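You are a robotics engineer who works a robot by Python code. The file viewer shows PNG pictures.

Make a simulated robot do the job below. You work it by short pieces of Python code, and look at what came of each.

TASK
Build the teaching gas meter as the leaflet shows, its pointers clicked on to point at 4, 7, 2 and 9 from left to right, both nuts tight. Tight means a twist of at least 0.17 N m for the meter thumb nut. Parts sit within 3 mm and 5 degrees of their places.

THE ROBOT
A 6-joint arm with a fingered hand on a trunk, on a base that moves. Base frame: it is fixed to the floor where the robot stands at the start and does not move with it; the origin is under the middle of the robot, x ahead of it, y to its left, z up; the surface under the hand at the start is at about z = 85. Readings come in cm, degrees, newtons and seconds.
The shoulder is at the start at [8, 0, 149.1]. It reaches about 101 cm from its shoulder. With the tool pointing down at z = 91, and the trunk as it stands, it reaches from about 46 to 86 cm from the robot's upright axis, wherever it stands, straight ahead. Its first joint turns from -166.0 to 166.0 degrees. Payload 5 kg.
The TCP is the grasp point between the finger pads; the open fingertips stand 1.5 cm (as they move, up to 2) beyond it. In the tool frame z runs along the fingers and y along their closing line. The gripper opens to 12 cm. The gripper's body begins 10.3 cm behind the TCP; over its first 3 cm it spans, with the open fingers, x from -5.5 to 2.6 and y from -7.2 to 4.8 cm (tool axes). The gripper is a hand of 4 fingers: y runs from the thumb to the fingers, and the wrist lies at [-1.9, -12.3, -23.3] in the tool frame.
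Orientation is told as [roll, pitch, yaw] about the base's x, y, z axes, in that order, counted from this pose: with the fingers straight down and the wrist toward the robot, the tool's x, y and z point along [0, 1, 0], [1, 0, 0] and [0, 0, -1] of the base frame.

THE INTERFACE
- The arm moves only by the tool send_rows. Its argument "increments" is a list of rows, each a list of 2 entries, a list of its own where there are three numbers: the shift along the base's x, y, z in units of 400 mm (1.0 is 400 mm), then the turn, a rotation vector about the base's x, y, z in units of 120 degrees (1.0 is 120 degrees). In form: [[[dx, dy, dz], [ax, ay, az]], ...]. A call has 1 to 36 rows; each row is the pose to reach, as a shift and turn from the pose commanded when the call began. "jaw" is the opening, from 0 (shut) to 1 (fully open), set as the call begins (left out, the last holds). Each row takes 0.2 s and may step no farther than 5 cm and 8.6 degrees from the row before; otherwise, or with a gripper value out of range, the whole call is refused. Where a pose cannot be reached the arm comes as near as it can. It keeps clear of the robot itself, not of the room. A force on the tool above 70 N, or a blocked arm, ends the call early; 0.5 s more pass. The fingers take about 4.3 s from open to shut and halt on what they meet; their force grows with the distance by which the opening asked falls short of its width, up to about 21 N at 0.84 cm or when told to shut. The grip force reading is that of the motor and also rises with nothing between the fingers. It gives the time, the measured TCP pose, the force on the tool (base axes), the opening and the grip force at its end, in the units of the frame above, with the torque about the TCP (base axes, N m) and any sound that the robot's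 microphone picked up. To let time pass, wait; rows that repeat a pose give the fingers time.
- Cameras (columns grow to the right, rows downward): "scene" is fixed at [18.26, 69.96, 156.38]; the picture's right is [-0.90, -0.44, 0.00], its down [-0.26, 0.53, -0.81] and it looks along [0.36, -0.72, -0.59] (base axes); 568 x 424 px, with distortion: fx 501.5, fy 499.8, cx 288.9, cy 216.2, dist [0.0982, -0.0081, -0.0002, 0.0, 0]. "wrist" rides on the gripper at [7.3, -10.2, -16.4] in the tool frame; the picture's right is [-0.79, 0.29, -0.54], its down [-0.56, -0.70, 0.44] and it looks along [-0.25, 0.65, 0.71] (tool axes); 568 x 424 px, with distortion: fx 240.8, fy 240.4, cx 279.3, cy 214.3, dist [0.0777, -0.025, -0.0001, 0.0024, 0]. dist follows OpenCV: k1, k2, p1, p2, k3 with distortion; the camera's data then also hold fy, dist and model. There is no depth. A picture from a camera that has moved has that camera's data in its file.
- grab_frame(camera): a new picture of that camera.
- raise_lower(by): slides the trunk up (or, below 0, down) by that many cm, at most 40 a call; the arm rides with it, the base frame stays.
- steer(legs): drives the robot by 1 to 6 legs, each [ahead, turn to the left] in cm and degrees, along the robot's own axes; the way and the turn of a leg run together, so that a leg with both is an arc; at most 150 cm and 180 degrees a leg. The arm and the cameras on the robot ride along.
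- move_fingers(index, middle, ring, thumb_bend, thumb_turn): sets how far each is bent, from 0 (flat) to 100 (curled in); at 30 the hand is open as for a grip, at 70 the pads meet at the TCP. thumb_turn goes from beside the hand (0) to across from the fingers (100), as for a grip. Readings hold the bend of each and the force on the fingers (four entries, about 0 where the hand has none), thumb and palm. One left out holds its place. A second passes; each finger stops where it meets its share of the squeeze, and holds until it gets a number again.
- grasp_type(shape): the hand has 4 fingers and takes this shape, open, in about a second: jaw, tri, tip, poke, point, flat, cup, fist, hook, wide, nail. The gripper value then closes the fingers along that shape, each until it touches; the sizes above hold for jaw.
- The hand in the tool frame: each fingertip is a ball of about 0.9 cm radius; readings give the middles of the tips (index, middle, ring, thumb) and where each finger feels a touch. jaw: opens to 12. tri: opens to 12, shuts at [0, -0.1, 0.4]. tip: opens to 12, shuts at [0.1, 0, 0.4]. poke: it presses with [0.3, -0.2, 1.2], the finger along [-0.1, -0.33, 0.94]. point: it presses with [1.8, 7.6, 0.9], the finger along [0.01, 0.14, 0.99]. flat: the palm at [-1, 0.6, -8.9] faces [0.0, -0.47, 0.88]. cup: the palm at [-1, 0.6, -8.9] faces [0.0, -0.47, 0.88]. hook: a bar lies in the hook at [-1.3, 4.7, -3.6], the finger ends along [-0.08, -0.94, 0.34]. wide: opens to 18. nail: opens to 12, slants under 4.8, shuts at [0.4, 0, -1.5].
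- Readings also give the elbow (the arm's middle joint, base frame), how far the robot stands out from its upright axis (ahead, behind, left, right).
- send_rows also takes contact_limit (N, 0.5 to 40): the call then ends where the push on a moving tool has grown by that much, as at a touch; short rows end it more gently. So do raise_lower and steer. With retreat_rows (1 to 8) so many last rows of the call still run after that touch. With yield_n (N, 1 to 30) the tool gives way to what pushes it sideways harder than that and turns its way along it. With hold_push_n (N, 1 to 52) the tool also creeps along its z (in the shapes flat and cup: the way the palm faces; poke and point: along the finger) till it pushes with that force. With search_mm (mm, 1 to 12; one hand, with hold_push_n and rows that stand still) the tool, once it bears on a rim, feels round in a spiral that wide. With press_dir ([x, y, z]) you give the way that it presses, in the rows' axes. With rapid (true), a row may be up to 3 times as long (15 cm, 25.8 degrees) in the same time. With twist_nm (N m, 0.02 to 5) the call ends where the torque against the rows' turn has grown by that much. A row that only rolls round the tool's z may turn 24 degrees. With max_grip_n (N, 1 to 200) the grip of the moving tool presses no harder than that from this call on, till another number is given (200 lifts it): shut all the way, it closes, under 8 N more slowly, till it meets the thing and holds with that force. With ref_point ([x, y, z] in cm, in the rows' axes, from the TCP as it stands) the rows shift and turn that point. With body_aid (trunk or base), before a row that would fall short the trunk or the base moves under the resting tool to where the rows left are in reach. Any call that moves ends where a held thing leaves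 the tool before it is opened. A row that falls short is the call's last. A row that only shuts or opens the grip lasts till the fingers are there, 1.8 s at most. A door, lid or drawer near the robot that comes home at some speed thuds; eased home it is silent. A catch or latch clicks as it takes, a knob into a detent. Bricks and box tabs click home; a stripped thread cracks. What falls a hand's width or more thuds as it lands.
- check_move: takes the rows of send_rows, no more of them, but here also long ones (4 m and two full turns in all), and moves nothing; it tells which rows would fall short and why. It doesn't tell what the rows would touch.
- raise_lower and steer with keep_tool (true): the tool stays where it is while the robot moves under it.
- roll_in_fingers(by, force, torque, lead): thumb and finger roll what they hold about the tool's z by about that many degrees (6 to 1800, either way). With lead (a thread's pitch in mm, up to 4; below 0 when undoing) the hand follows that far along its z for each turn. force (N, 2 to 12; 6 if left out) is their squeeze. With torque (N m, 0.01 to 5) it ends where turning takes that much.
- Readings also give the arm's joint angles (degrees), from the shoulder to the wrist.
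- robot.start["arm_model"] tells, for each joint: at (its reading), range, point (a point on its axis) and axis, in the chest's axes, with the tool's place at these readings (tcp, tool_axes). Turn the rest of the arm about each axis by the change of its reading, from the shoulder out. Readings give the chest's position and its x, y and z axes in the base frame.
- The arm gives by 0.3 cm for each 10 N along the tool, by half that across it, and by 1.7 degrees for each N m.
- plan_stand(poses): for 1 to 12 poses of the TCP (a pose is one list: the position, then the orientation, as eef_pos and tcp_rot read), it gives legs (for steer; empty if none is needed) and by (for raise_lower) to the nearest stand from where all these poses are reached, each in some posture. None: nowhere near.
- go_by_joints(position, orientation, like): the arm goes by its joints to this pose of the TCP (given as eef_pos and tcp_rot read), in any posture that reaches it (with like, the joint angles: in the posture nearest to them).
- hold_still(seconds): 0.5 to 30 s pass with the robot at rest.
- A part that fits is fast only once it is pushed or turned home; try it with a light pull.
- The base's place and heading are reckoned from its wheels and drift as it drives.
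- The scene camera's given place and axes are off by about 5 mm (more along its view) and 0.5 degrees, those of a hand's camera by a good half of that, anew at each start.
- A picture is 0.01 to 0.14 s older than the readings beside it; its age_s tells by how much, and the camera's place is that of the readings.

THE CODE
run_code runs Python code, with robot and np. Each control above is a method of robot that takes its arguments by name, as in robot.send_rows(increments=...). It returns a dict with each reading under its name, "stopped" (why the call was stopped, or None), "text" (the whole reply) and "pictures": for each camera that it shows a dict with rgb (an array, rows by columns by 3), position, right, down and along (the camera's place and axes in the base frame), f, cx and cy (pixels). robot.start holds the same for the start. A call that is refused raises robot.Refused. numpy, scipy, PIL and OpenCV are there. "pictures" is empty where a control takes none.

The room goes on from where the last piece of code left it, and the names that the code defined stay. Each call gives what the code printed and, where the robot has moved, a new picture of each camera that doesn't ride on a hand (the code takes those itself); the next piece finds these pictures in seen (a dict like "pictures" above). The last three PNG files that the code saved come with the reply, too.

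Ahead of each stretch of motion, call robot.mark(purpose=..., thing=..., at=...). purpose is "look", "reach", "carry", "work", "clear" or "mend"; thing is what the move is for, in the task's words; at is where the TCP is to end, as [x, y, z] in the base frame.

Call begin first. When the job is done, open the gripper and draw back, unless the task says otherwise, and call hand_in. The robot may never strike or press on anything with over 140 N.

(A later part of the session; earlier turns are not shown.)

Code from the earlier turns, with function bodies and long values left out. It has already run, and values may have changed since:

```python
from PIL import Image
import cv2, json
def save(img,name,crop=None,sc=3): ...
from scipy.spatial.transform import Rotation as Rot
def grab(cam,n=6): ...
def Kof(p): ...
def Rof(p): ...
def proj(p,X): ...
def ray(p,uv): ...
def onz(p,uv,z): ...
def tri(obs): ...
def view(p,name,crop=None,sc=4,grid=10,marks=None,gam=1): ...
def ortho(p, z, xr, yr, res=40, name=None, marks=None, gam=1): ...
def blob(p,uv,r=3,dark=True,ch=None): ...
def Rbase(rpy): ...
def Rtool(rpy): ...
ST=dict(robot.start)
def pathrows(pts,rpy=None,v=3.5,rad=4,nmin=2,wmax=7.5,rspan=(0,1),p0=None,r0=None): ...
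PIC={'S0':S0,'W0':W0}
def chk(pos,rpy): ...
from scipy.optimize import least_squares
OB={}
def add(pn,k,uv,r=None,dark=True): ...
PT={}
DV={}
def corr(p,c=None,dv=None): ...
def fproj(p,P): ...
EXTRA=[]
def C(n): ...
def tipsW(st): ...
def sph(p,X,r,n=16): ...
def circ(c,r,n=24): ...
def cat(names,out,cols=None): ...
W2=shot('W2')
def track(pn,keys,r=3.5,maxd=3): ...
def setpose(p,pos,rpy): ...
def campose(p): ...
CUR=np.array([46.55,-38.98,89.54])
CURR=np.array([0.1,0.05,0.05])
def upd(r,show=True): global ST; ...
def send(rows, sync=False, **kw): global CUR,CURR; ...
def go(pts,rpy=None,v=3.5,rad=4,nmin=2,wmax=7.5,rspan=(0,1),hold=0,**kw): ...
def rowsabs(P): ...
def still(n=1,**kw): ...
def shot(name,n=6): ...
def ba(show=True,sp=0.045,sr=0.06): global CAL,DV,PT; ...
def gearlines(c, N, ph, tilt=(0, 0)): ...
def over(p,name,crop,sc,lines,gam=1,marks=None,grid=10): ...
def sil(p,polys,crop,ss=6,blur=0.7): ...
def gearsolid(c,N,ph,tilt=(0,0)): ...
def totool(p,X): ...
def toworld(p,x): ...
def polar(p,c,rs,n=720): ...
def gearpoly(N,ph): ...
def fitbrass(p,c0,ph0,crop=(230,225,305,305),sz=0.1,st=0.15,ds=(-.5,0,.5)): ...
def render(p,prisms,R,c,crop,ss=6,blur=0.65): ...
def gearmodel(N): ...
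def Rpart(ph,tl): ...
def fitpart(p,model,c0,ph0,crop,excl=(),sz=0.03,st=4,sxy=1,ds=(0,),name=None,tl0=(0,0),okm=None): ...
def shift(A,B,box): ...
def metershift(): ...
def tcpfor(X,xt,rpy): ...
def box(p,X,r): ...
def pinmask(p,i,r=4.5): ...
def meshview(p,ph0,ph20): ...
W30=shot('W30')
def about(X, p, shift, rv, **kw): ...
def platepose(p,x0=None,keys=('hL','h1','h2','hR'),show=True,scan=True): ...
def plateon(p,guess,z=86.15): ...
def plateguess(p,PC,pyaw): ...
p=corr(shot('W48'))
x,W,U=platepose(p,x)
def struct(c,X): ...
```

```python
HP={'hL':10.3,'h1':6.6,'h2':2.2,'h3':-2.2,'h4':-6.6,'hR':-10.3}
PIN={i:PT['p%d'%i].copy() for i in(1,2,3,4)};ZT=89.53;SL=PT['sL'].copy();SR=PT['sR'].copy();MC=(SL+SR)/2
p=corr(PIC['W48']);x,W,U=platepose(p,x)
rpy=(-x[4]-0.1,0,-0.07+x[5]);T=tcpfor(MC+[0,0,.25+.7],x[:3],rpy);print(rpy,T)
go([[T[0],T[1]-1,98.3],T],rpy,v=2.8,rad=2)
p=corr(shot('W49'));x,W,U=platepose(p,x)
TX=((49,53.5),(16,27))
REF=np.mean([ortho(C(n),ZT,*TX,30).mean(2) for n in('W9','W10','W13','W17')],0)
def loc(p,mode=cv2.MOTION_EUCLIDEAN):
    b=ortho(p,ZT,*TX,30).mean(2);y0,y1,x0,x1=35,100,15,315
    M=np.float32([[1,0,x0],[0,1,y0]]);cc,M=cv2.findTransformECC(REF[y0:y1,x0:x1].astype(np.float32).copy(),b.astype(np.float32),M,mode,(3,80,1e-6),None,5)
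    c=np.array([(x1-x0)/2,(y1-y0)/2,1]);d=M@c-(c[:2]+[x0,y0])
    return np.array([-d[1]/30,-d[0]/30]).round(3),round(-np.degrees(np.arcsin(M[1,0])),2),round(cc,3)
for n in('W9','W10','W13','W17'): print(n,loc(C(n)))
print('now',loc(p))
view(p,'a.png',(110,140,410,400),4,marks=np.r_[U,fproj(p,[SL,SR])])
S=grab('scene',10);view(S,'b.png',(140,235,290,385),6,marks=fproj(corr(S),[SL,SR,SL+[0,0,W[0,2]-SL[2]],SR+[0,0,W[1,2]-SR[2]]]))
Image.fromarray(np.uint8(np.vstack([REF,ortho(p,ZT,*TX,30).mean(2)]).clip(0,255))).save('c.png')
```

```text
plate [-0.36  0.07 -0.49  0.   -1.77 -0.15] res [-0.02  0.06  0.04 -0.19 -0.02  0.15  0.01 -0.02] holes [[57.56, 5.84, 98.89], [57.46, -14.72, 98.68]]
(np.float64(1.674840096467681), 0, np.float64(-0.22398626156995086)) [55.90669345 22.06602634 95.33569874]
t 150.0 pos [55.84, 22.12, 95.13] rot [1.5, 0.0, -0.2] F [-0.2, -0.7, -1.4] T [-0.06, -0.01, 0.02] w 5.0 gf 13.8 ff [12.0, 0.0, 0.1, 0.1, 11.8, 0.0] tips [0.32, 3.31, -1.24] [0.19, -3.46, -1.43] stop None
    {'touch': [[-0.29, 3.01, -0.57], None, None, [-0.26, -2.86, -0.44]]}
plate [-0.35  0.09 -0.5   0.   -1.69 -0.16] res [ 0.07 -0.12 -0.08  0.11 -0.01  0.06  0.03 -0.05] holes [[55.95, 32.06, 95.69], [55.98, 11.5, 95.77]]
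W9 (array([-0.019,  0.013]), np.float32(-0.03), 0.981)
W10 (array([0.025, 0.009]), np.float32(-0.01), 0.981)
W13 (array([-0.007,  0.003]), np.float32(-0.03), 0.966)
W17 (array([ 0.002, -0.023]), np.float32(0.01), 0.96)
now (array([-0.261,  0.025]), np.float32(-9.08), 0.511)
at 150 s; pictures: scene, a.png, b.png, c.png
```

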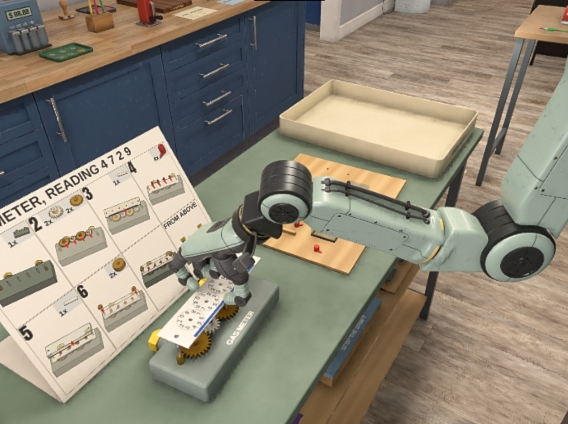

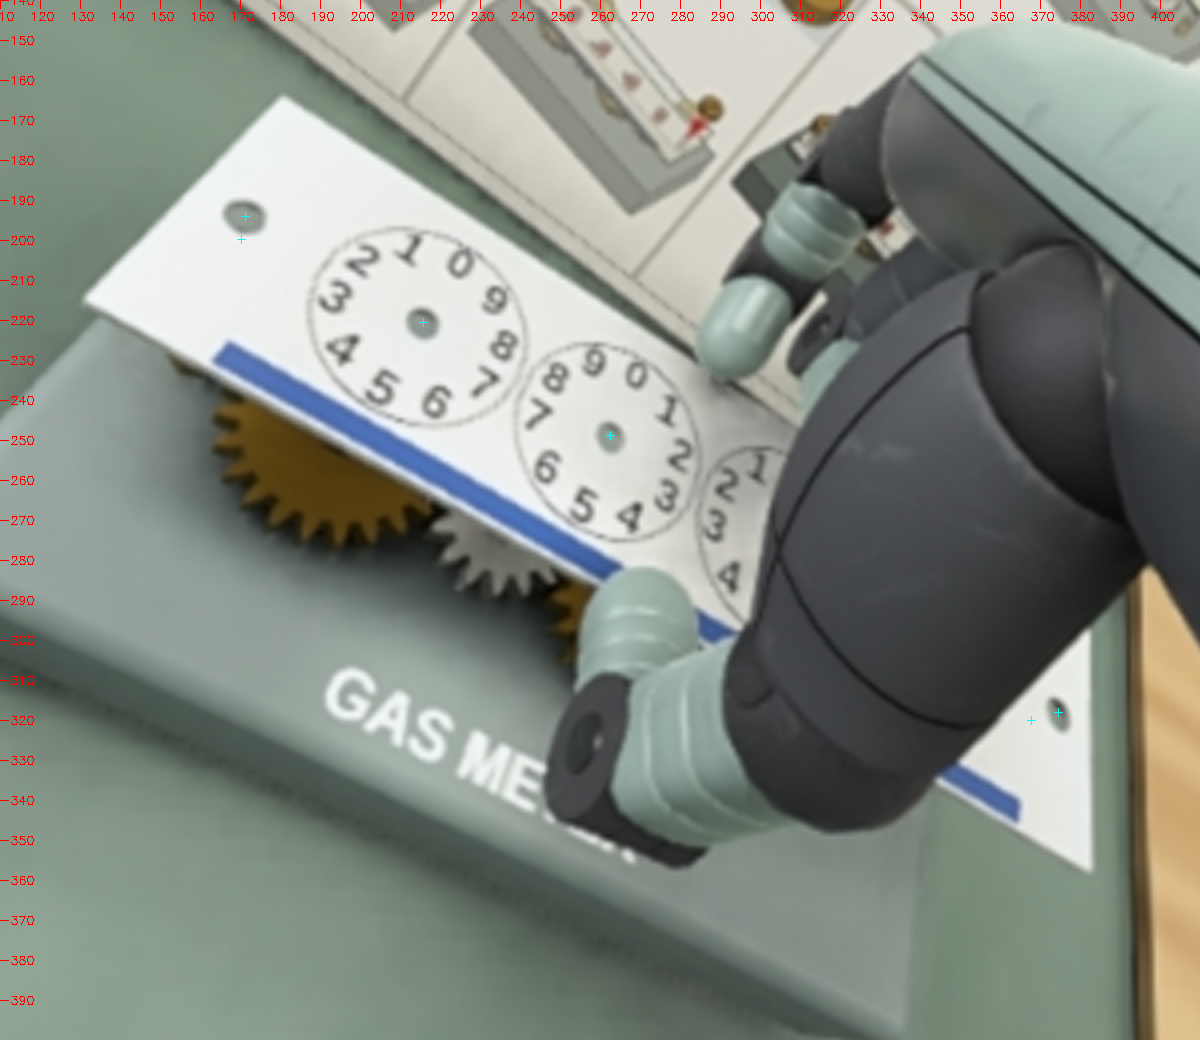

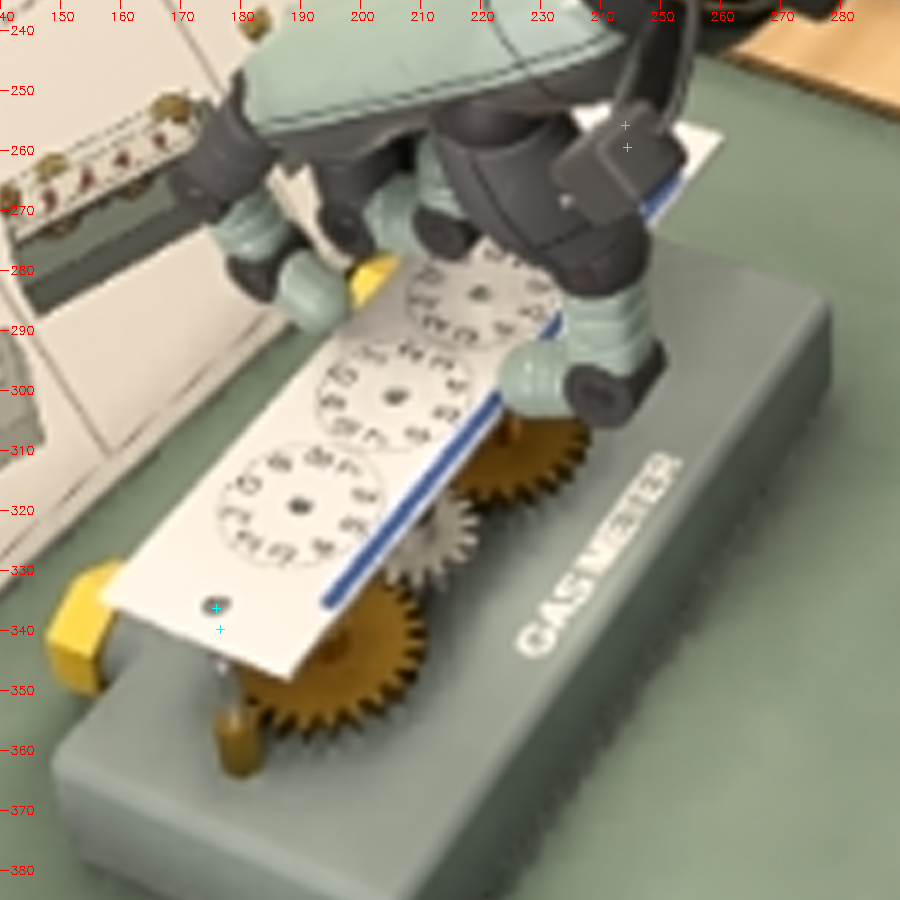

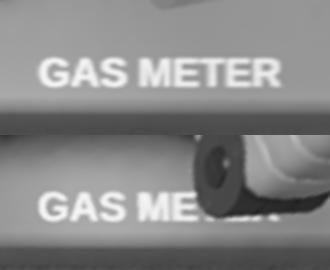

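```python
def loc(p,x0=25,x1=185,mode=cv2.MOTION_TRANSLATION):
    hp=lambda a:(a-cv2.GaussianBlur(a,(0,0),8)).astype(np.float32)
    b=hp(ortho(p,ZT,*TX,30).mean(2));y0,y1=48,98
    M=np.float32([[1,0,x0],[0,1,y0]]);cc,M=cv2.findTransformECC(hp(REF)[y0:y1,x0:x1].copy(),b,M,mode,(3,80,1e-6),None,5)
    c=np.array([(x1-x0)/2,(y1-y0)/2,1]);d=M@c-(c[:2]+[x0,y0])
    return np.array([-d[1]/30,-d[0]/30]).round(3),round(cc,3)
print(loc(p,25,170))
Sc=corr(S,None,DV['S0'])
for k,uv,Uw,X in zip(('hL','h1','h2'),((176,335.8),(190,319.2),(206,301)),U,(SL,PIN[1],PIN[2])):
    b=blob(S,uv,3.5);Q,e=tri([(p,Uw),(Sc,b)]);print(k,(Q-X).round(3),Q[2].round(2),e,(onz(Sc,b,95.7)[0]-X).round(3))
print((onz(Sc,blob(S,(220,283.8),3.5),95.72)[0]-PIN[3]).round(3), p['tcp'],CUR)
# meter front edge direction as a yaw check
def edgeline(p,ys=np.arange(11,33,.5)):
    out=[]
    for y in ys:
        xs=np.arange(49,50.5,.02);uv=fproj(p,np.c_[xs,0*xs+y,0*xs+ZT]).astype(np.float32)
        g=cv2.remap(p['rgb'].mean(2).astype(np.float32),uv[None,:,0],uv[None,:,1],cv2.INTER_CUBIC)[0];d=np.gradient(g);k=np.clip(d-.5*d.max(),0,None)
        if uv[:,1].max()<422 and uv.min()>1: out.append((y,(k*xs).sum()/k.sum()))
    out=np.array(out);w=np.polyfit(out[:,0]-21.7,out[:,1],1);return np.degrees(-w[0]).round(3),w[1].round(3),np.std(out[:,1]-np.polyval(w,out[:,0]-21.7)).round(3)
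for n in('W9','W10','W13','W17'): print(n,edgeline(C(n)))
print(edgeline(p))
```

```text
(array([0.026, 0.036]), 0.988)
hL [-0.074  0.056  0.947] 95.82 [array([ 0.4, -0.5]), array([0.2, 0.2])] [ 0.054 -0.036  0.831]
h1 [-0.035  0.071  3.243] 95.77 [array([ 0.2, -0.3]), array([0.1, 0.1])] [0.041 0.01  3.171]
h2 [-0.076  0.105  3.28 ] 95.81 [array([-0.,  0.]), array([-0., -0.])] [-0.009  0.021  3.171]
[0.096 0.006 3.192] [55.8809136  22.14280285 95.24071775] [55.89002009 22.07951976 95.28427406]
W9 (np.float64(0.207), np.float64(49.719), np.float64(0.041))
W10 (np.float64(0.168), np.float64(49.819), np.float64(0.013))
W13 (np.float64(-0.009), np.float64(49.77), np.float64(0.009))
W17 (np.float64(0.399), np.float64(49.745), np.float64(0.045))
(np.float64(0.231), np.float64(49.809), np.float64(0.035))
at 150 s; pictures: none, as the robot has not moved
```

```python
x0,y0,z0=CUR+[0.04,-0.055,0]
rows=rowsabs([(x0,y0,z0-d) for d in (.15,.3,.45,.58,.7,.82,.95,1.1,1.2)])
for r in rows: r[1]=[0.2/120,0,-0.12/120]
send(rows,contact_limit=2.5)
p=corr(shot('W50'));x,W,U=platepose(p,x,keys=('h1','h2'),scan=False)
view(p,'a.png',(110,140,410,400),4,marks=np.r_[U,fproj(p,[SL,SR])])
```

```text
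t 152.0 pos [55.82, 22.04, 94.12] rot [1.6, 0.1, 0.0] F [0.4, -0.4, -1.6] T [0.0, 0.01, -0.02] w 5.0 gf 13.7 ff [11.8, 0.0, 0.0, 0.0, 11.9, 0.1] tips [0.32, 3.31, -1.24] [0.19, -3.46, -1.43] stop None
    {'touch': [[-0.36, 2.98, -0.5], None, None, [-0.21, -2.83, -0.47]]}
plate [-0.36  0.06 -0.5   0.   -2.29  0.11] res [ 0. -0.  0.  0.] holes [[55.97, 31.95, 94.45], [55.93, 11.4, 94.69]]
at 152 s; pictures: scene, a.png
```

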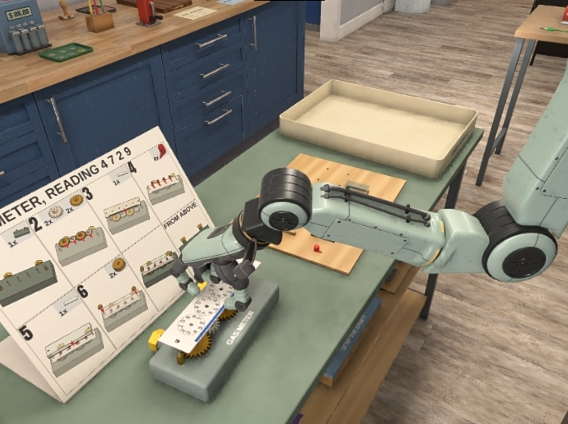

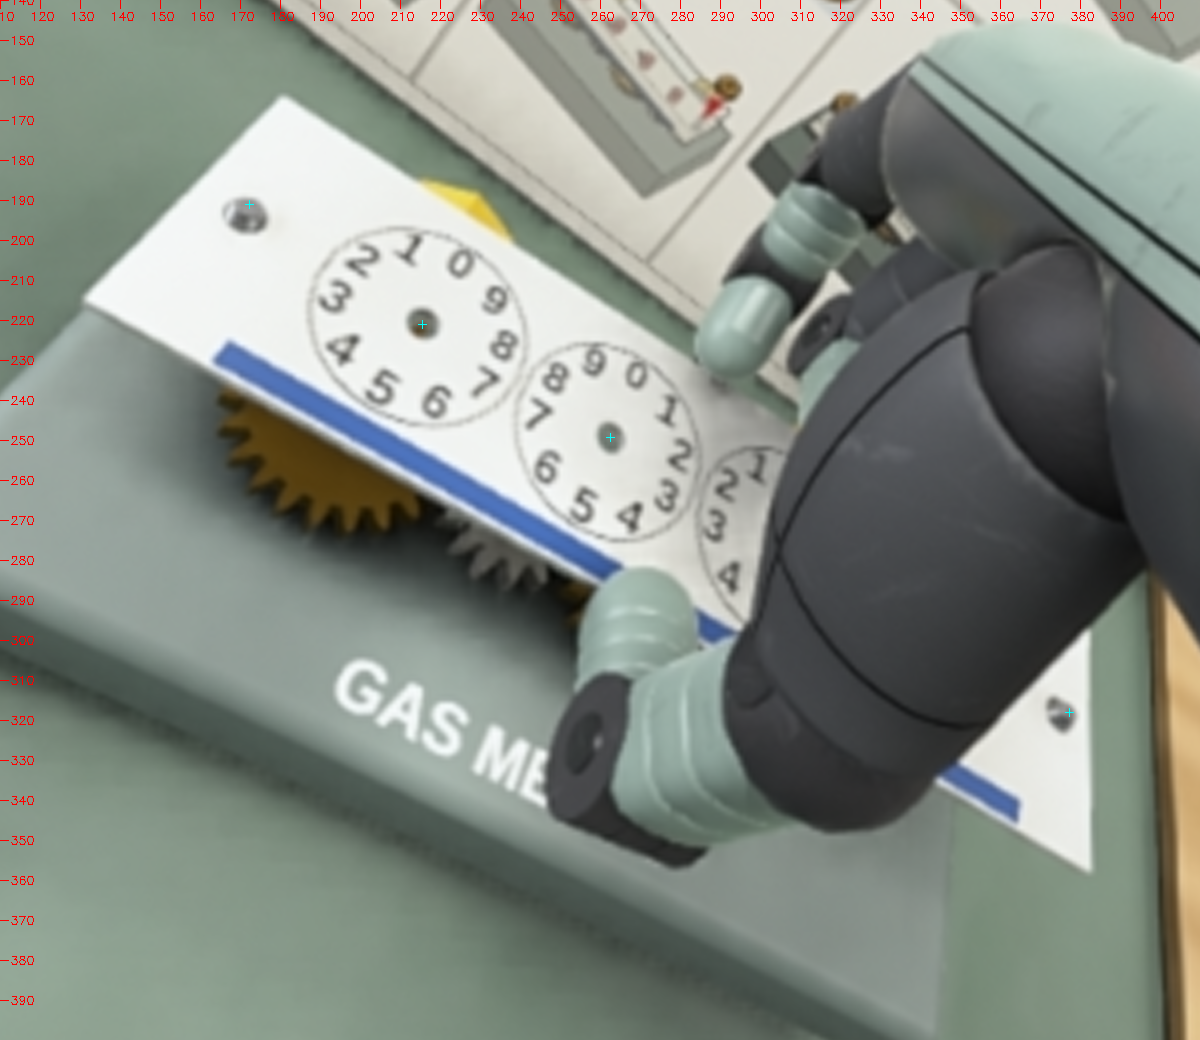

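```python
x0,y0,z0=CUR+[0.02,0,0]
send(rowsabs([(x0,y0,z) for z in (93.8,93.4,93.0,92.65,92.4,92.2,92.0,91.75,91.5,91.3,91.17,91.05,90.95,90.87)]),contact_limit=2.5)
p=corr(shot('W51'))
view(p,'a.png',(110,140,420,400),4)
```

```text
t 155.3 pos [56.04, 22.09, 91.21] rot [1.6, 0.1, 0.0] F [0.3, 0.1, -0.2] T [0.0, 0.02, -0.04] w 5.0 gf 14.7 ff [12.6, 0.1, 0.0, 0.1, 12.2, 0.0] tips [0.32, 3.31, -1.24] [0.33, -3.5, -1.47] stop stopped in row 14: the force on the tool changed by as much as was asked; the commanded pose now lies on the row's line, as far along as the tool got
    {'touch': [[-0.23, 3.0, -0.55], None, None, [-0.23, -2.77, -0.41]], 'stopped in row 14': "the force on the tool changed by as much as was asked; the commanded pose now lies on the row's line, as far along as the tool got"}
at 155 s; pictures: scene, a.png
```

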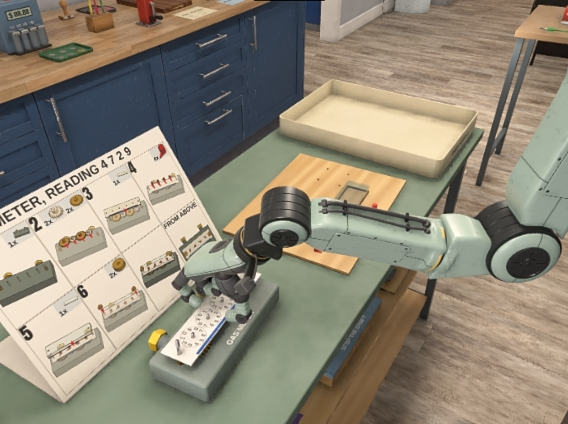

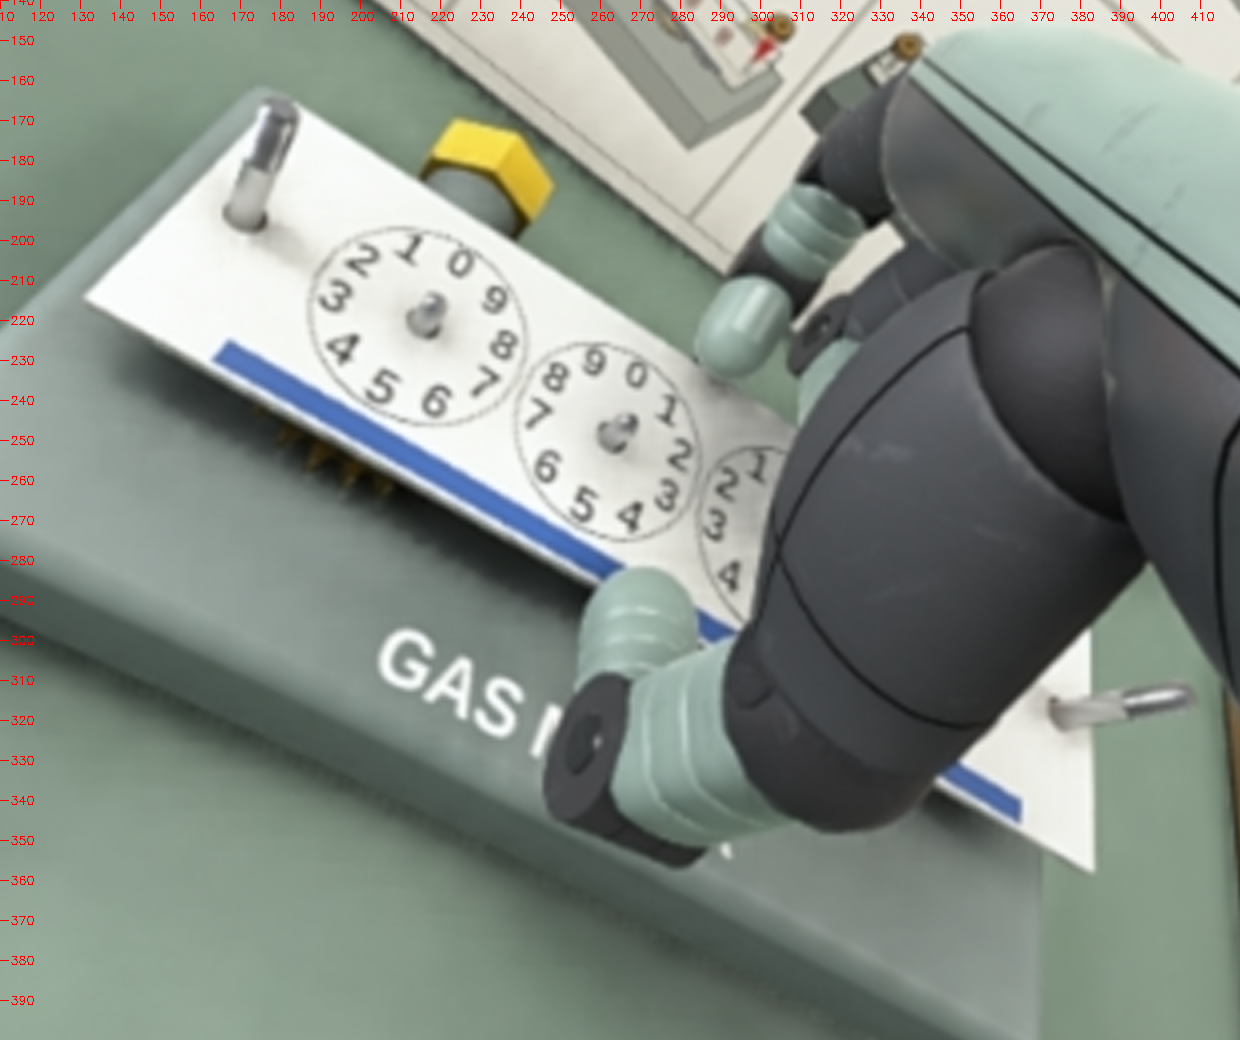

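```python
view(W2,'t0.png',(70,215,125,260),10,grid=5);view(W30,'t1.png',(0,70,55,115),10,grid=5);view(W30,'t2.png',(95,40,150,85),10,grid=5);view(W30,'t3.png',(190,105,245,150),10,grid=5)
view(PIC['W48'],'t4.png',(185,370,240,415),10,grid=5);view(PIC['W48'],'t5.png',(300,10,355,55),10,grid=5)
cat(['t%d.png'%i for i in range(6)],'a.png',2)
for i,n in enumerate(['W14','W29','W1']): ortho(C(n),86.05,(39,61),(-31,-4),24,f't{i}.png')
ortho(corr(PIC['W32']),86.05,(39,61),(-31,-4),24,f't3.png')
cat(['t%d.png'%i for i in range(4)],'b.png',2)
```

```text
at 155 s; pictures: a.png, b.png
```

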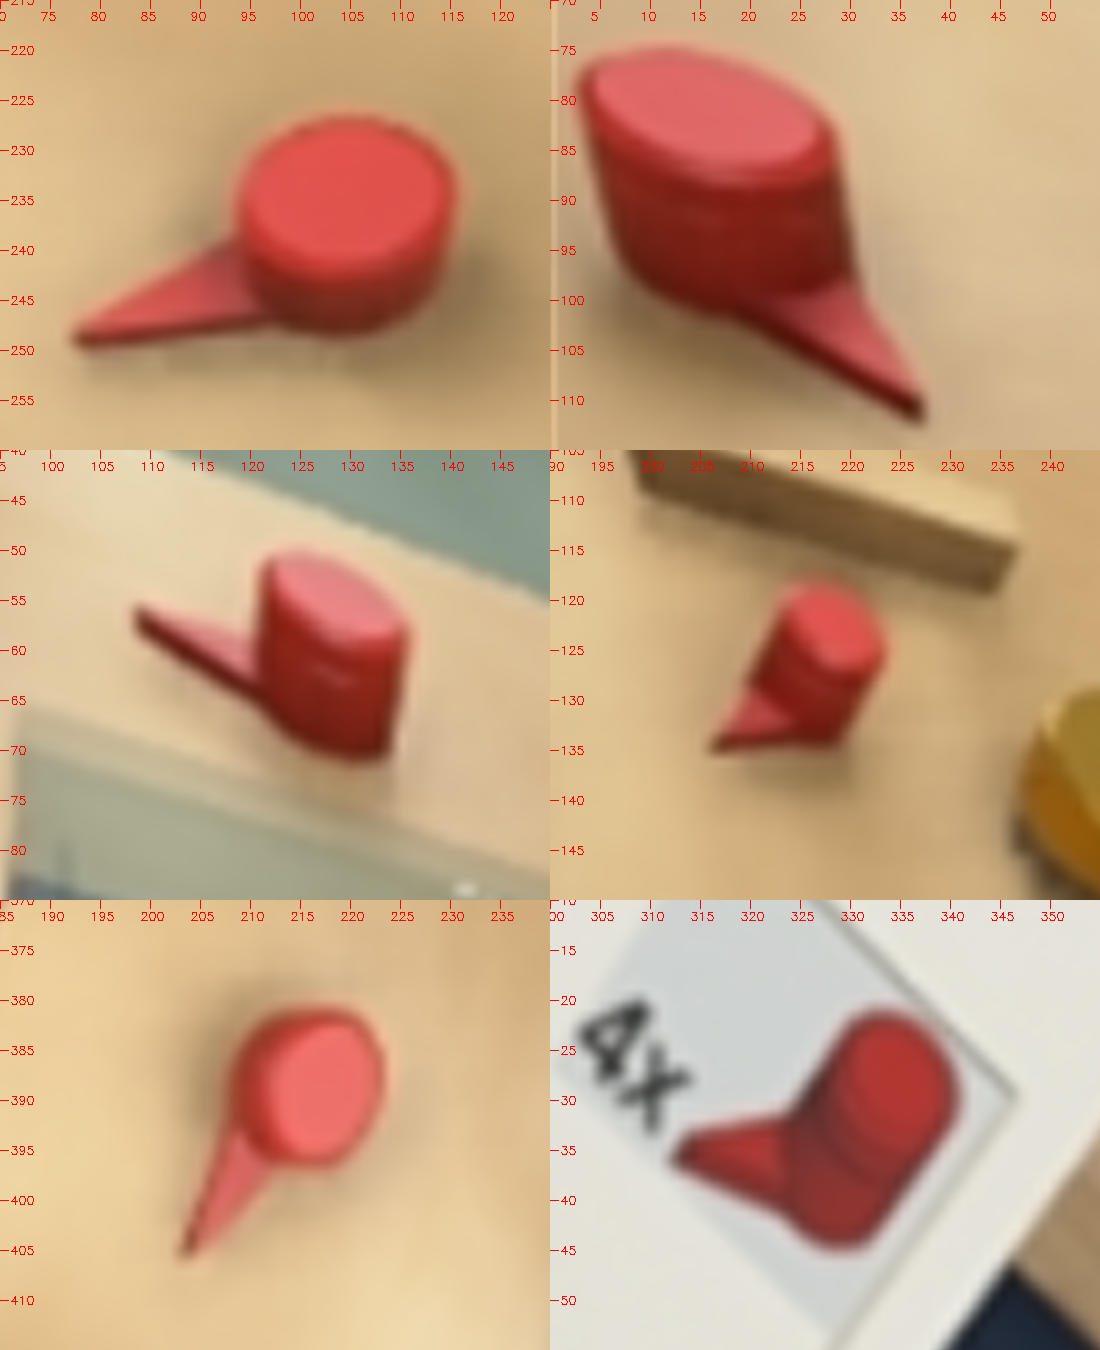

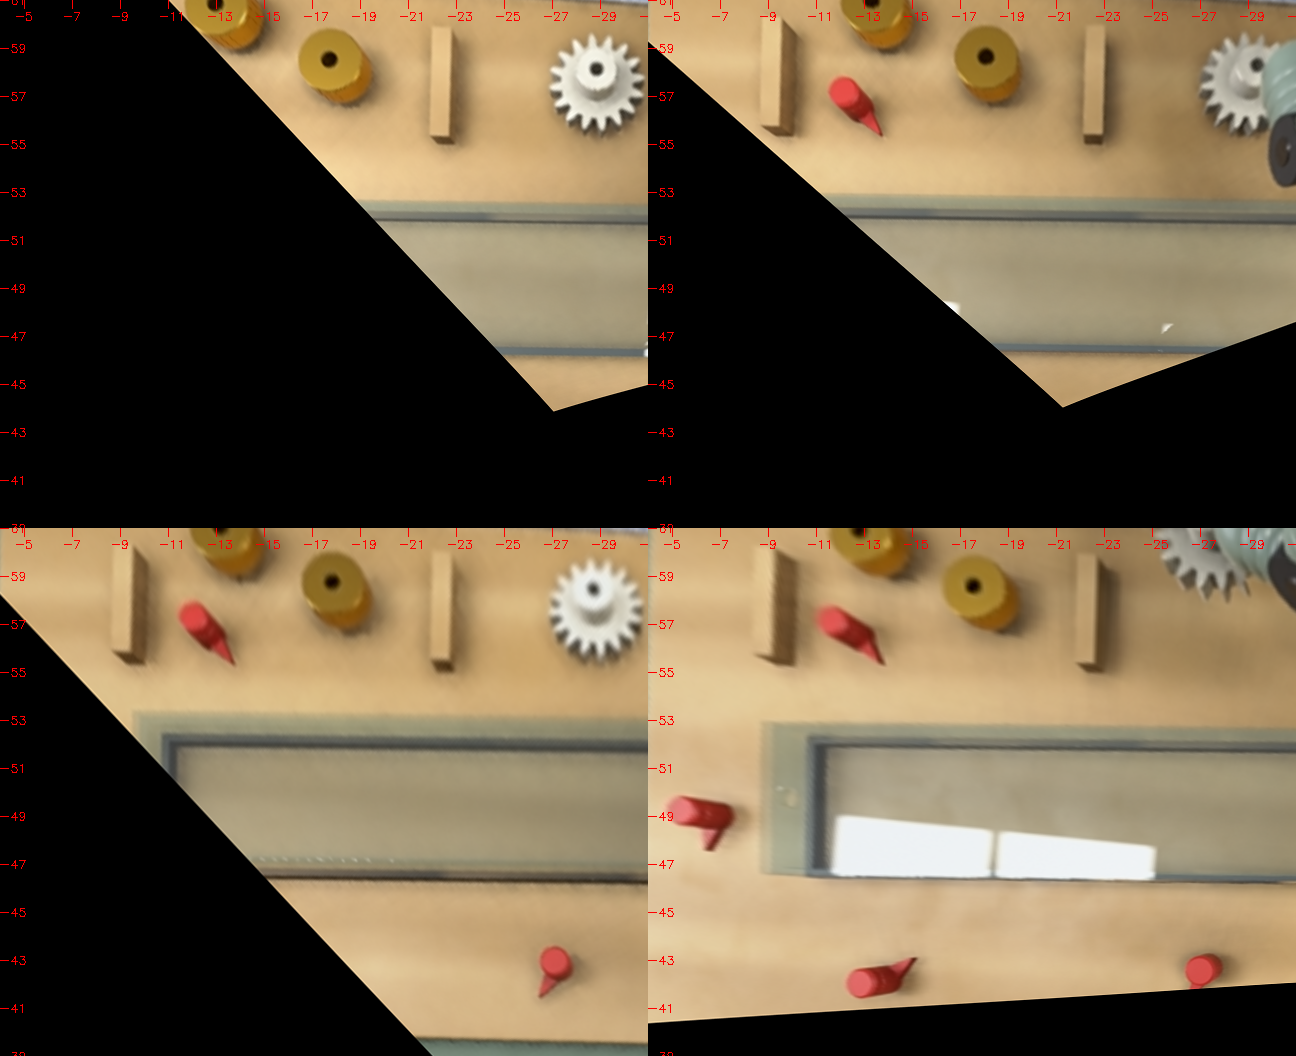

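```python
PG=dict(R=.6,H=1.45,L=1.6,w=.45,t=.18)
def ptrmodel(g=None):
    g=g or PG;R,H,L,w,t=[g[k] for k in'RHLwt']
    nd=np.array([[0,-w,0],[L,-.015,0],[L,.015,0],[0,w,0]])
    return [(circ((0,0,0),R),0,t,3,3),(nd,0,t,1,2),(circ((0,0,0),R),t,H-.05,3,3),(circ((0,0,0),R-.05),H-.05,H,3,4)]
def redmask(p,crop):
    x0,y0,x1,y1=crop;I=p['rgb'][y0:y1,x0:x1]
    return I
ZB=85.93
P0={'A':([56.7,-12.8],213),'B':([49,-6.95],165),'C':([42.3,-13.9],-58),'D':([42.8,-27.2],153)}
VW=[('W2','D'),('W1','D'),('W1','A'),('W29','A'),('W30','A'),('W30','B'),('W30','C'),('W48','B'),('W32','C'),('W32','B')]
def pcrop(p,c,a,m=4):
    X=np.r_[circ(c,.65),circ(np.array(c)+[0,0,1.5],.65),[np.array(c)+1.7*np.array([np.cos(np.radians(a)),np.sin(np.radians(a)),0])]];uv=fproj(p,X)
    return (max(0,int(uv[:,0].min()-m)),max(0,int(uv[:,1].min()-m)),min(568,int(uv[:,0].max()+m+1)),min(424,int(uv[:,1].max()+m+1)))
items=[]
for n,k in VW:
    p=C(n);c0=np.array(P0[k][0]+[ZB]);cr=pcrop(p,c0,P0[k][1])
    c,a,tl,co=fitpart(p,ptrmodel(),c0,P0[k][1],cr,sz=.002,st=.05);print(n,k,c.round(2),round(a,1),round(co));items.append([p,c,a,cr,k])
def rr(p,model,c,a,cr):
    B=render(p,model,Rpart(a,(0,0)),c,cr);A=B.reshape(-1,B.shape[2]);Y=p['rgb'][cr[1]:cr[3],cr[0]:cr[2]].reshape(-1,3)
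    w=np.linalg.solve(A.T@A+1e-2*np.eye(A.shape[1]),A.T@Y);return (A@w-Y).ravel()/25
for it in range(3):
    s=least_squares(lambda x:np.concatenate([rr(p,ptrmodel(dict(zip('RHLwt',x-1))),c,a,cr) for p,c,a,cr,k in items]),np.array([PG[k] for k in'RHLwt'])+1,diff_step=.015,jac='3-point',max_nfev=6)
    PG=dict(zip('RHLwt',s.x-1));print({k:round(v,3) for k,v in PG.items()},s.cost)
    for q in items: q[1],q[2],_,_=fitpart(q[0],ptrmodel(),q[1],q[2],q[3],sz=.002,st=.05)
PP={}
for k in'ABCD':
    Q=np.array([[*q[1][:2],q[2]] for q in items if q[4]==k]);PP[k]=Q.mean(0);print(k,Q.round(2).tolist())
```

```text
W2 D [ 42.7  -27.27  85.93] 146.3 242
W1 D [ 42.72 -27.28  85.93] 148.2 125
W1 A [ 56.62 -12.71  85.93] 218.8 153
W29 A [ 56.58 -12.74  85.93] 219.1 375
W30 A [ 56.49 -12.89  85.93] 218.8 188
W30 B [49.06 -6.97 85.93] 163.9 363
W30 C [ 42.3  -14.16  85.93] -50.9 459
W48 B [49.01 -6.7  85.93] 168.5 130
W32 C [ 42.22 -14.15  85.93] -49.9 375
W32 B [48.99 -7.   85.93] 162.4 310
{'R': np.float64(0.577), 'H': np.float64(1.375), 'L': np.float64(1.498), 'w': np.float64(0.56), 't': np.float64(0.258)} 4097.379869500184
{'R': np.float64(0.577), 'H': np.float64(1.375), 'L': np.float64(1.498), 'w': np.float64(0.56), 't': np.float64(0.258)} 3860.4503672740193
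{'R': np.float64(0.577), 'H': np.float64(1.375), 'L': np.float64(1.498), 'w': np.float64(0.56), 't': np.float64(0.258)} 3859.690850226825
A [[56.4, -12.88, 221.84], [56.45, -12.86, 217.85], [56.46, -12.92, 218.37]]
B [[49.05, -7.03, 162.28], [49.0, -6.66, 169.43], [48.99, -7.02, 160.59]]
C [[42.3, -14.14, -52.87], [42.22, -14.11, -51.85]]
D [[42.68, -27.28, 146.27], [42.69, -27.3, 145.98]]
at 155 s; pictures: none, as the robot has not moved
```

```python
def ptrlines(c,a,tl=(0,0),g=None):
    g=g or PG;R=Rpart(a,tl);nd=np.array([[0,-g['w'],g['t']],[g['L'],0,g['t']],[0,g['w'],g['t']]])
    return [c+L@R.T for L in(circ((0,0,g['H']),g['R']),circ((0,0,0),g['R']),nd,np.array([[g['L'],0,0],[g['L'],0,g['t']]]))]
def gn(f,x,h,it=8):
    x=np.array(x,float);h=np.array(h,float);r=f(x)
    for k in range(it):
        J=np.array([(f(x+h*e)-f(x-h*e))/2 for e in np.eye(len(x))]).T
        d=-np.linalg.solve(J.T@J+1e-3*np.eye(len(x)),J.T@r)*h;ok=False
        for s in(1.6,1,.5,.2):
            r2=f(x+s*d)
            if r2@r2<r@r: x=x+s*d;r=r2;ok=True;break
        if not ok: break
    return x,r@r/2
sel=[items[0],items[6],items[5]]
def f(x):
    m=ptrmodel(dict(zip('RHLwt',x[:5])))
    return np.concatenate([rr(q[0],m,np.array([x[5+3*i],x[6+3*i],ZB]),x[7+3*i],q[3]) for i,q in enumerate(sel)])
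x0=np.r_[[.6,1.35,1.6,.45,.16],np.ravel([[q[1][0],q[1][1],q[2]] for q in sel])]
xx,co=gn(f,x0,[.02]*5+[.02,.02,1]*3,10);print(xx.round(3),co)
PG=dict(zip('RHLwt',xx[:5]))
for i,q in enumerate(sel):
    cr=q[3];over(q[0],f't{i}.png',(cr[0],cr[1],cr[0]+48,cr[1]+48),9,ptrlines(np.array([xx[5+3*i],xx[6+3*i],ZB]),xx[7+3*i]))
cat(['t0.png','t1.png','t2.png'],'a.png')
```

```text
[  0.569   1.458   1.487   0.534   0.384  42.635 -27.317 145.22   42.322
 -14.27  -52.     49.034  -7.161 161.955] 1416.6377694665211
at 155 s; pictures: a.png
```

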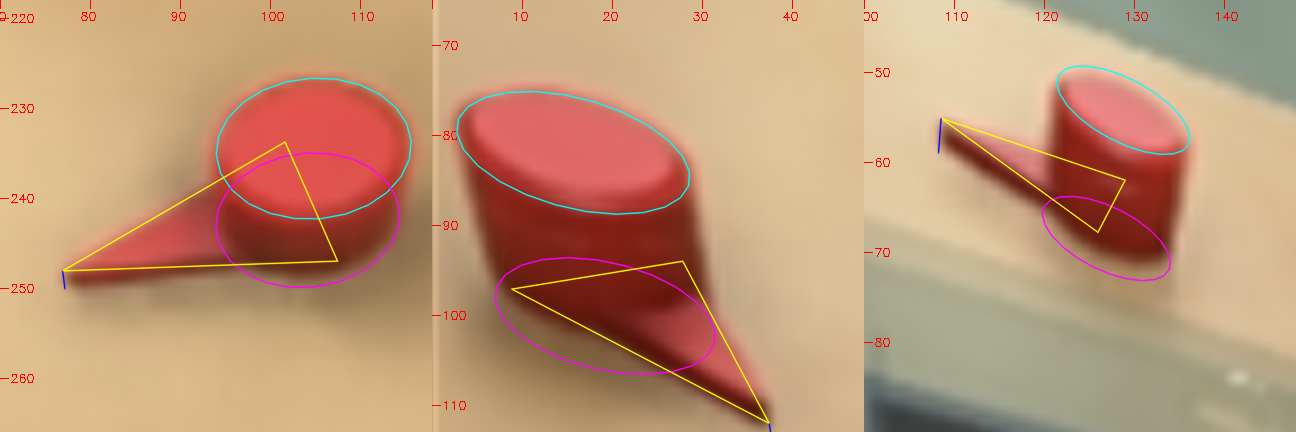

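```python
def red(p):
    q=dict(p);I=p['rgb'];R,G,B=I[:,:,0],I[:,:,1],I[:,:,2]
    q['rgb']=np.stack([400*(R-G)/(R+G+30)+30,0.35*G,0.35*R],-1);return q
def fitpart(p,model,c0,ph0,crop,excl=(),sz=0.03,st=4,sxy=1,ds=(0,),name=None,tl0=(0,0),okm=None,it=8):
    x0,y0,x1,y1=crop;I=p['rgb'][y0:y1,x0:x1];tl0=np.array(tl0,float)
    ok=np.ones((424,568),np.uint8)
    for e in excl: cv2.fillPoly(ok,[np.round(np.array(e)).astype(np.int32)],0)
    ok=ok[y0:y1,x0:x1]>0
    if okm is not None: ok&=okm[y0:y1,x0:x1]
    Y=I[ok]
    def fit(x):
        B=render(p,model,Rpart(ph0+x[3],tl0+x[4:6]),c0+x[:3],crop);A=B[ok]
        w=np.linalg.solve(A.T@A+1e-2*np.eye(A.shape[1]),A.T@Y);return B,w,A
    def res(x):
        B,w,A=fit(x);e=(A@w-Y).ravel()/10;e=e/np.sqrt(np.sqrt(1+e*e/2))
        return np.r_[e/2.5,x[2]/sz,x[4:6]/st,x[:2]/sxy]
    x,co=min([gn(res,[0,0,0,d,0,0],[.025,.025,.025,1,1,1],it) for d in ds],key=lambda q:q[1])
    if name:
        B,w,A=fit(x);S=B@w;S[~ok]=I[~ok]*0.5
        Image.fromarray(cv2.resize(np.clip(np.hstack([I,S]),0,255).astype(np.uint8),None,fx=450/(x1-x0),fy=450/(x1-x0),interpolation=cv2.INTER_CUBIC)).save(name)
    return c0+x[:3],ph0+x[3],tl0+x[4:6],co
sel=[[red(q[0])]+q[1:] for q in (items[0],items[6],items[5],items[3])]
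x0=np.r_[[.56,1.2,1.55,.45,.18],np.ravel([[*P0[q[4]][0],q[2]] for q in sel])];x0[5:7]=42.72,-27.27;x0[8:10]=42.3,-14.05
xx,co=gn(f,x0,[.02]*5+[.02,.02,1]*4,10);print(xx.round(3),co)
PG=dict(zip('RHLwt',xx[:5]))
for i,(q,q0) in enumerate(zip(sel[:3],(items[0],items[6],items[5]))):
    cr=q[3];over(q0[0],f't{i}.png',(cr[0],cr[1],cr[0]+48,cr[1]+48),9,ptrlines(np.array([xx[5+3*i],xx[6+3*i],ZB]),xx[7+3*i]))
cat(['t0.png','t1.png','t2.png'],'a.png')
for q in items: q[1],q[2],_,_=fitpart(red(q[0]),ptrmodel(),q[1],q[2],q[3],sz=.002,st=.05)
for k in'ABCD':
    Q=np.array([[*q[1][:2],q[2]] for q in items if q[4]==k]);PP[k]=Q.mean(0);print(k,Q.round(2).tolist())
```

```text
[  0.565   1.248   1.464   0.497   0.242  42.708 -27.259 147.309  42.273
 -13.935 -51.14   49.075  -6.862 168.325  56.546 -12.771 219.056] 425.0540492601916
A [[56.53, -12.77, 219.33], [56.55, -12.77, 219.07], [56.56, -12.75, 218.7]]
B [[49.07, -6.88, 167.4], [49.02, -6.73, 167.55], [49.01, -6.86, 167.34]]
C [[42.27, -13.93, -51.25], [42.19, -13.92, -51.43]]
D [[42.71, -27.26, 147.45], [42.72, -27.26, 147.88]]
at 155 s; pictures: a.png
```

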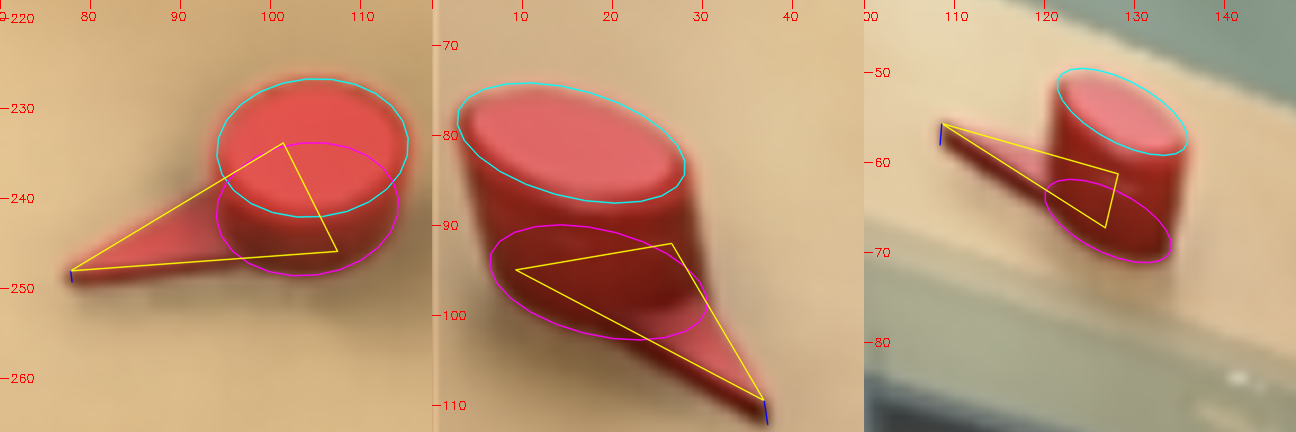

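```python
def chk(pos,rpy,via=None):
    rv=(Rbase(rpy)*Rbase(CURR).inv()).as_rotvec(degrees=True)
    rows=[[[0,0,6/40],[0,0,0]],[((np.array(pos)+[0,0,8]-CUR)/40).tolist(),(rv/120).tolist()],[((np.array(pos)-CUR)/40).tolist(),(rv/120).tolist()]]
    return robot.check_move(increments=rows)['text'].split('fingertips')[0].strip()
for k,ys in [('A',(90,109,129)),('B',(57,77)),('C',(-90,-105,-121,-141)),('D',(38,58))]:
    for y in ys: print(k,y,chk([*PP[k][:2],87.5],(0,0,y)))
for i,ys in[(1,(34,54)),(3,(-18,-38)),(4,(-20,-34,-54))]:
    for y in ys: print(i,y,chk(PIN[i]+[0,0,.7],(0,0,y)))
```

```text
A 90 would fall short: row 2 (row 2: joint 5 at its end (1 is at the shoulder); short by 0.6 cm and 1.0 degrees; another posture of the arm reaches the last pose; with body_aid the robot looks for a place from which the rows are in reach)
A 109 would fall short: row 2, 3 (row 2: joint 5 at its end (1 is at the shoulder); short by 5.7 cm and 18.0 degrees; another posture of the arm reaches the last pose; with body_aid the robot looks for a place from which the rows are in reach)
A 129 would fall short: row 2, 3 (row 2: joint 5 at its end (1 is at the shoulder); short by 9.5 cm and 35.0 degrees; another posture of the arm reaches the last pose; with body_aid the robot looks for a place from which the rows are in reach)
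B 57 every row is in reach
B 77 every row is in reach
C -90 every row is in reach
C -105 would fall short: row 2 (row 2: joint 5 at its end (1 is at the shoulder); short by 0.9 cm and 3.0 degrees; another posture of the arm reaches the last pose; with body_aid the robot looks for a place from which the rows are in reach)
C -121 would fall short: row 2, 3 (row 2: joint 5 at its end (1 is at the shoulder); short by 10.2 cm and 32.0 degrees; another posture of the arm reaches the last pose; with body_aid the robot looks for a place from which the rows are in reach)
C -141 would fall short: row 2, 3 (row 2: joint 5 at its end (1 is at the shoulder); short by 16.4 cm and 60.0 degrees; no clear posture reaches the last pose from here; it does with the tool turned by [-2.0, -15.0, 0.0] degrees about the base axes; with body_aid the robot looks for a place from which the rows are in reach)
D 38 every row is in reach
D 58 would fall short: row 2 (row 2: joint 5 at its end (1 is at the shoulder); short by 2.3 cm and 3.0 degrees; another posture of the arm reaches the last pose; with body_aid the robot looks for a place from which the rows are in reach)
1 34 every row is in reach
1 54 every row is in reach
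3 -18 every row is in reach
3 -38 every row is in reach
4 -20 every row is in reach
4 -34 every row is in reach
4 -54 every row is in reach
at 155 s; pictures: scene
```

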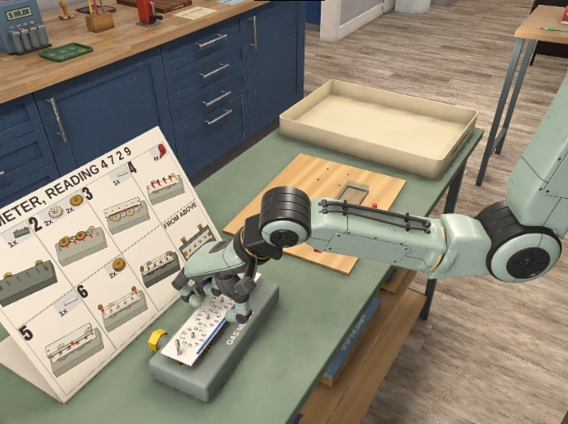

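```python
AM=robot.start['arm_model']
def fk(q,ch=149.1):
    Rr=np.eye(3);t=np.zeros(3);pts=[]
    for j in range(7):
        a=np.array(AM['axis'][j]);o=np.array(AM['point'][j]);pts.append(Rr@o+t+[0.05,0,ch])
        Rj=Rot.from_rotvec(a*(q[j]-AM['at'][j]),degrees=True).as_matrix();t=t+Rr@(o-Rj@o);Rr=Rr@Rj
    return Rr@AM['tcp']+t+[0.05,0,ch],Rr@np.array(AM['tool_axes']).T,np.array(pts)
def ik(pos,rpy,q0,ch=149.1):
    def r(x):
        P,Rr,_=fk(np.insert(x,2,0),ch);return np.r_[P-pos,Rot.from_matrix(Rr@Rtool(rpy).T).as_rotvec()*30]
    s=least_squares(r,np.delete(q0,2));return np.insert(s.x,2,0)
q00=np.array(ST['joint angles'])
for k,ys in [('A',(40,70,80,90,100,110)),('B',(40,60,77)),('C',(-30,-60,-80,-90,-100,-110,-121)),('D',(28,38,48,58))]:
    for ch in(149.1,155.5):
        q=q00;o=[]
        for y in ys: q=ik([*PP[k][:2],91],(0,0,y),q,ch);o.append((y,q[4:].round().tolist()))
        print(k,ch,o)
```

```text
A 149.1 [(40, [34.0, -89.0, -65.0]), (70, [38.0, -103.0, -91.0]), (80, [37.0, -107.0, -100.0]), (90, [35.0, -110.0, -108.0]), (100, [32.0, -113.0, -117.0]), (110, [29.0, -116.0, -126.0])]
A 155.5 [(40, [35.0, -80.0, -71.0]), (70, [37.0, -94.0, -98.0]), (80, [35.0, -98.0, -106.0]), (90, [33.0, -101.0, -115.0]), (100, [30.0, -103.0, -124.0]), (110, [27.0, -105.0, -133.0])]
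B 149.1 [(40, [33.0, -90.0, -61.0]), (60, [38.0, -101.0, -78.0]), (77, [38.0, -109.0, -91.0])]
B 155.5 [(40, [34.0, -81.0, -67.0]), (60, [37.0, -92.0, -84.0]), (77, [37.0, -101.0, -98.0])]
C 149.1 [(-30, [-5.0, -68.0, 8.0]), (-60, [-28.0, -81.0, 49.0]), (-80, [-36.0, -95.0, 69.0]), (-90, [-38.0, -102.0, 77.0]), (-100, [-39.0, -108.0, 86.0]), (-110, [-39.0, -114.0, 94.0]), (-121, [-38.0, -119.0, 102.0])]
C 155.5 [(-30, [-5.0, -57.0, 9.0]), (-60, [-29.0, -72.0, 54.0]), (-80, [-36.0, -86.0, 75.0]), (-90, [-37.0, -93.0, 84.0]), (-100, [-37.0, -99.0, 92.0]), (-110, [-37.0, -105.0, 100.0]), (-121, [-35.0, -111.0, 109.0])]
D 149.1 [(28, [37.0, -98.0, -75.0]), (38, [38.0, -103.0, -83.0]), (48, [38.0, -107.0, -91.0]), (58, [37.0, -112.0, -99.0])]
D 155.5 [(28, [37.0, -89.0, -81.0]), (38, [37.0, -94.0, -90.0]), (48, [37.0, -99.0, -98.0]), (58, [35.0, -103.0, -106.0])]
at 155 s; pictures: none, as the robot has not moved
```

```python
robot.mark(purpose='clear',thing='dial plate',at=[56,22,97.2])
still(1,jaw=0.5)
upd(robot.raise_lower(by=6));CUR=CUR+[0,0,6];print(ST['chest position'])
W52=shot('W52');print(loc(corr(W52)))
rpyB=(0,-2,72);TB=tcpfor([*PP['B'][:2],ZB],[.1,-.25,1.6],rpyB);print(TB)
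robot.mark(purpose='reach',thing='pointer for the second dial',at=TB.tolist())
upd(robot.grasp_type(shape='tip'))
go([[54,6,98.5],TB+[0,0,7],TB+[0,0,2.3]],rpyB,v=3.5,rad=4,jaw=0.18,rspan=(0,.85))
p=corr(shot('W53'));print(CUR,p['tcp'])
over(p,'a.png',(215,225,315,315),8,ptrlines(np.array([*PP['B'][:2],ZB]),PP['B'][2]))
ortho(corr(W52),91.56,(51,61),(10,34),50,'b.png')
```

```text
t 156.8 pos [56.04, 22.09, 91.18] rot [1.6, 0.1, 0.0] F [-0.4, -0.6, -0.2] T [0.0, -0.01, 0.02] w 6.03 gf 0.0 ff [0.1, 0.0, 0.0, 0.0, 0.1, 0.0] tips [-0.01, 3.88, -0.5] [0.1, -4.02, -0.58] stop None
    {'mean force': [0.06, 0.24, 0.52]}
t 158.1 pos [56.0, 22.03, 97.01] rot [1.6, 0.1, 0.0] F [-0.3, -0.4, 0.0] T [0.01, 0.03, -0.02] w 6.03 gf 0.1 ff [0.1, 0.0, 0.1, 0.1, 0.1, 0.0] tips [-0.01, 3.88, -0.5] [0.1, -4.02, -0.58] stop None
[0.03, -0.07, 154.95]
(array([0.043, 0.045]), 0.993)
[49.18706981 -6.66891763 87.5377502 ]
t 159.0 pos [56.0, 22.04, 96.99] rot [1.6, 0.1, 0.0] F [0.1, 0.3, -0.7] T [0.0, -0.03, 0.0] w 11.11 gf 0.1 ff [0.1, 0.1, 0.0, 0.1, 0.0, 0.0] tips [0.01, 6.57, 0.47] [0.04, -6.8, 0.2] stop None
t 162.8 pos [49.24, -6.7, 89.84] rot [0.2, -2.0, 71.8] F [-0.7, -0.7, -0.5] T [-0.03, 0.01, 0.0] w 2.15 gf 0.0 ff [0.0, 0.1, 0.1, 0.0, 0.1, 0.1] tips [0.18, 1.87, 0.48] [-0.02, -2.09, 0.33] stop None
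[49.20030236 -6.67668822 89.83831265] [49.14318151 -6.81759503 89.76287823]
at 163 s; pictures: scene, a.png, b.png
```

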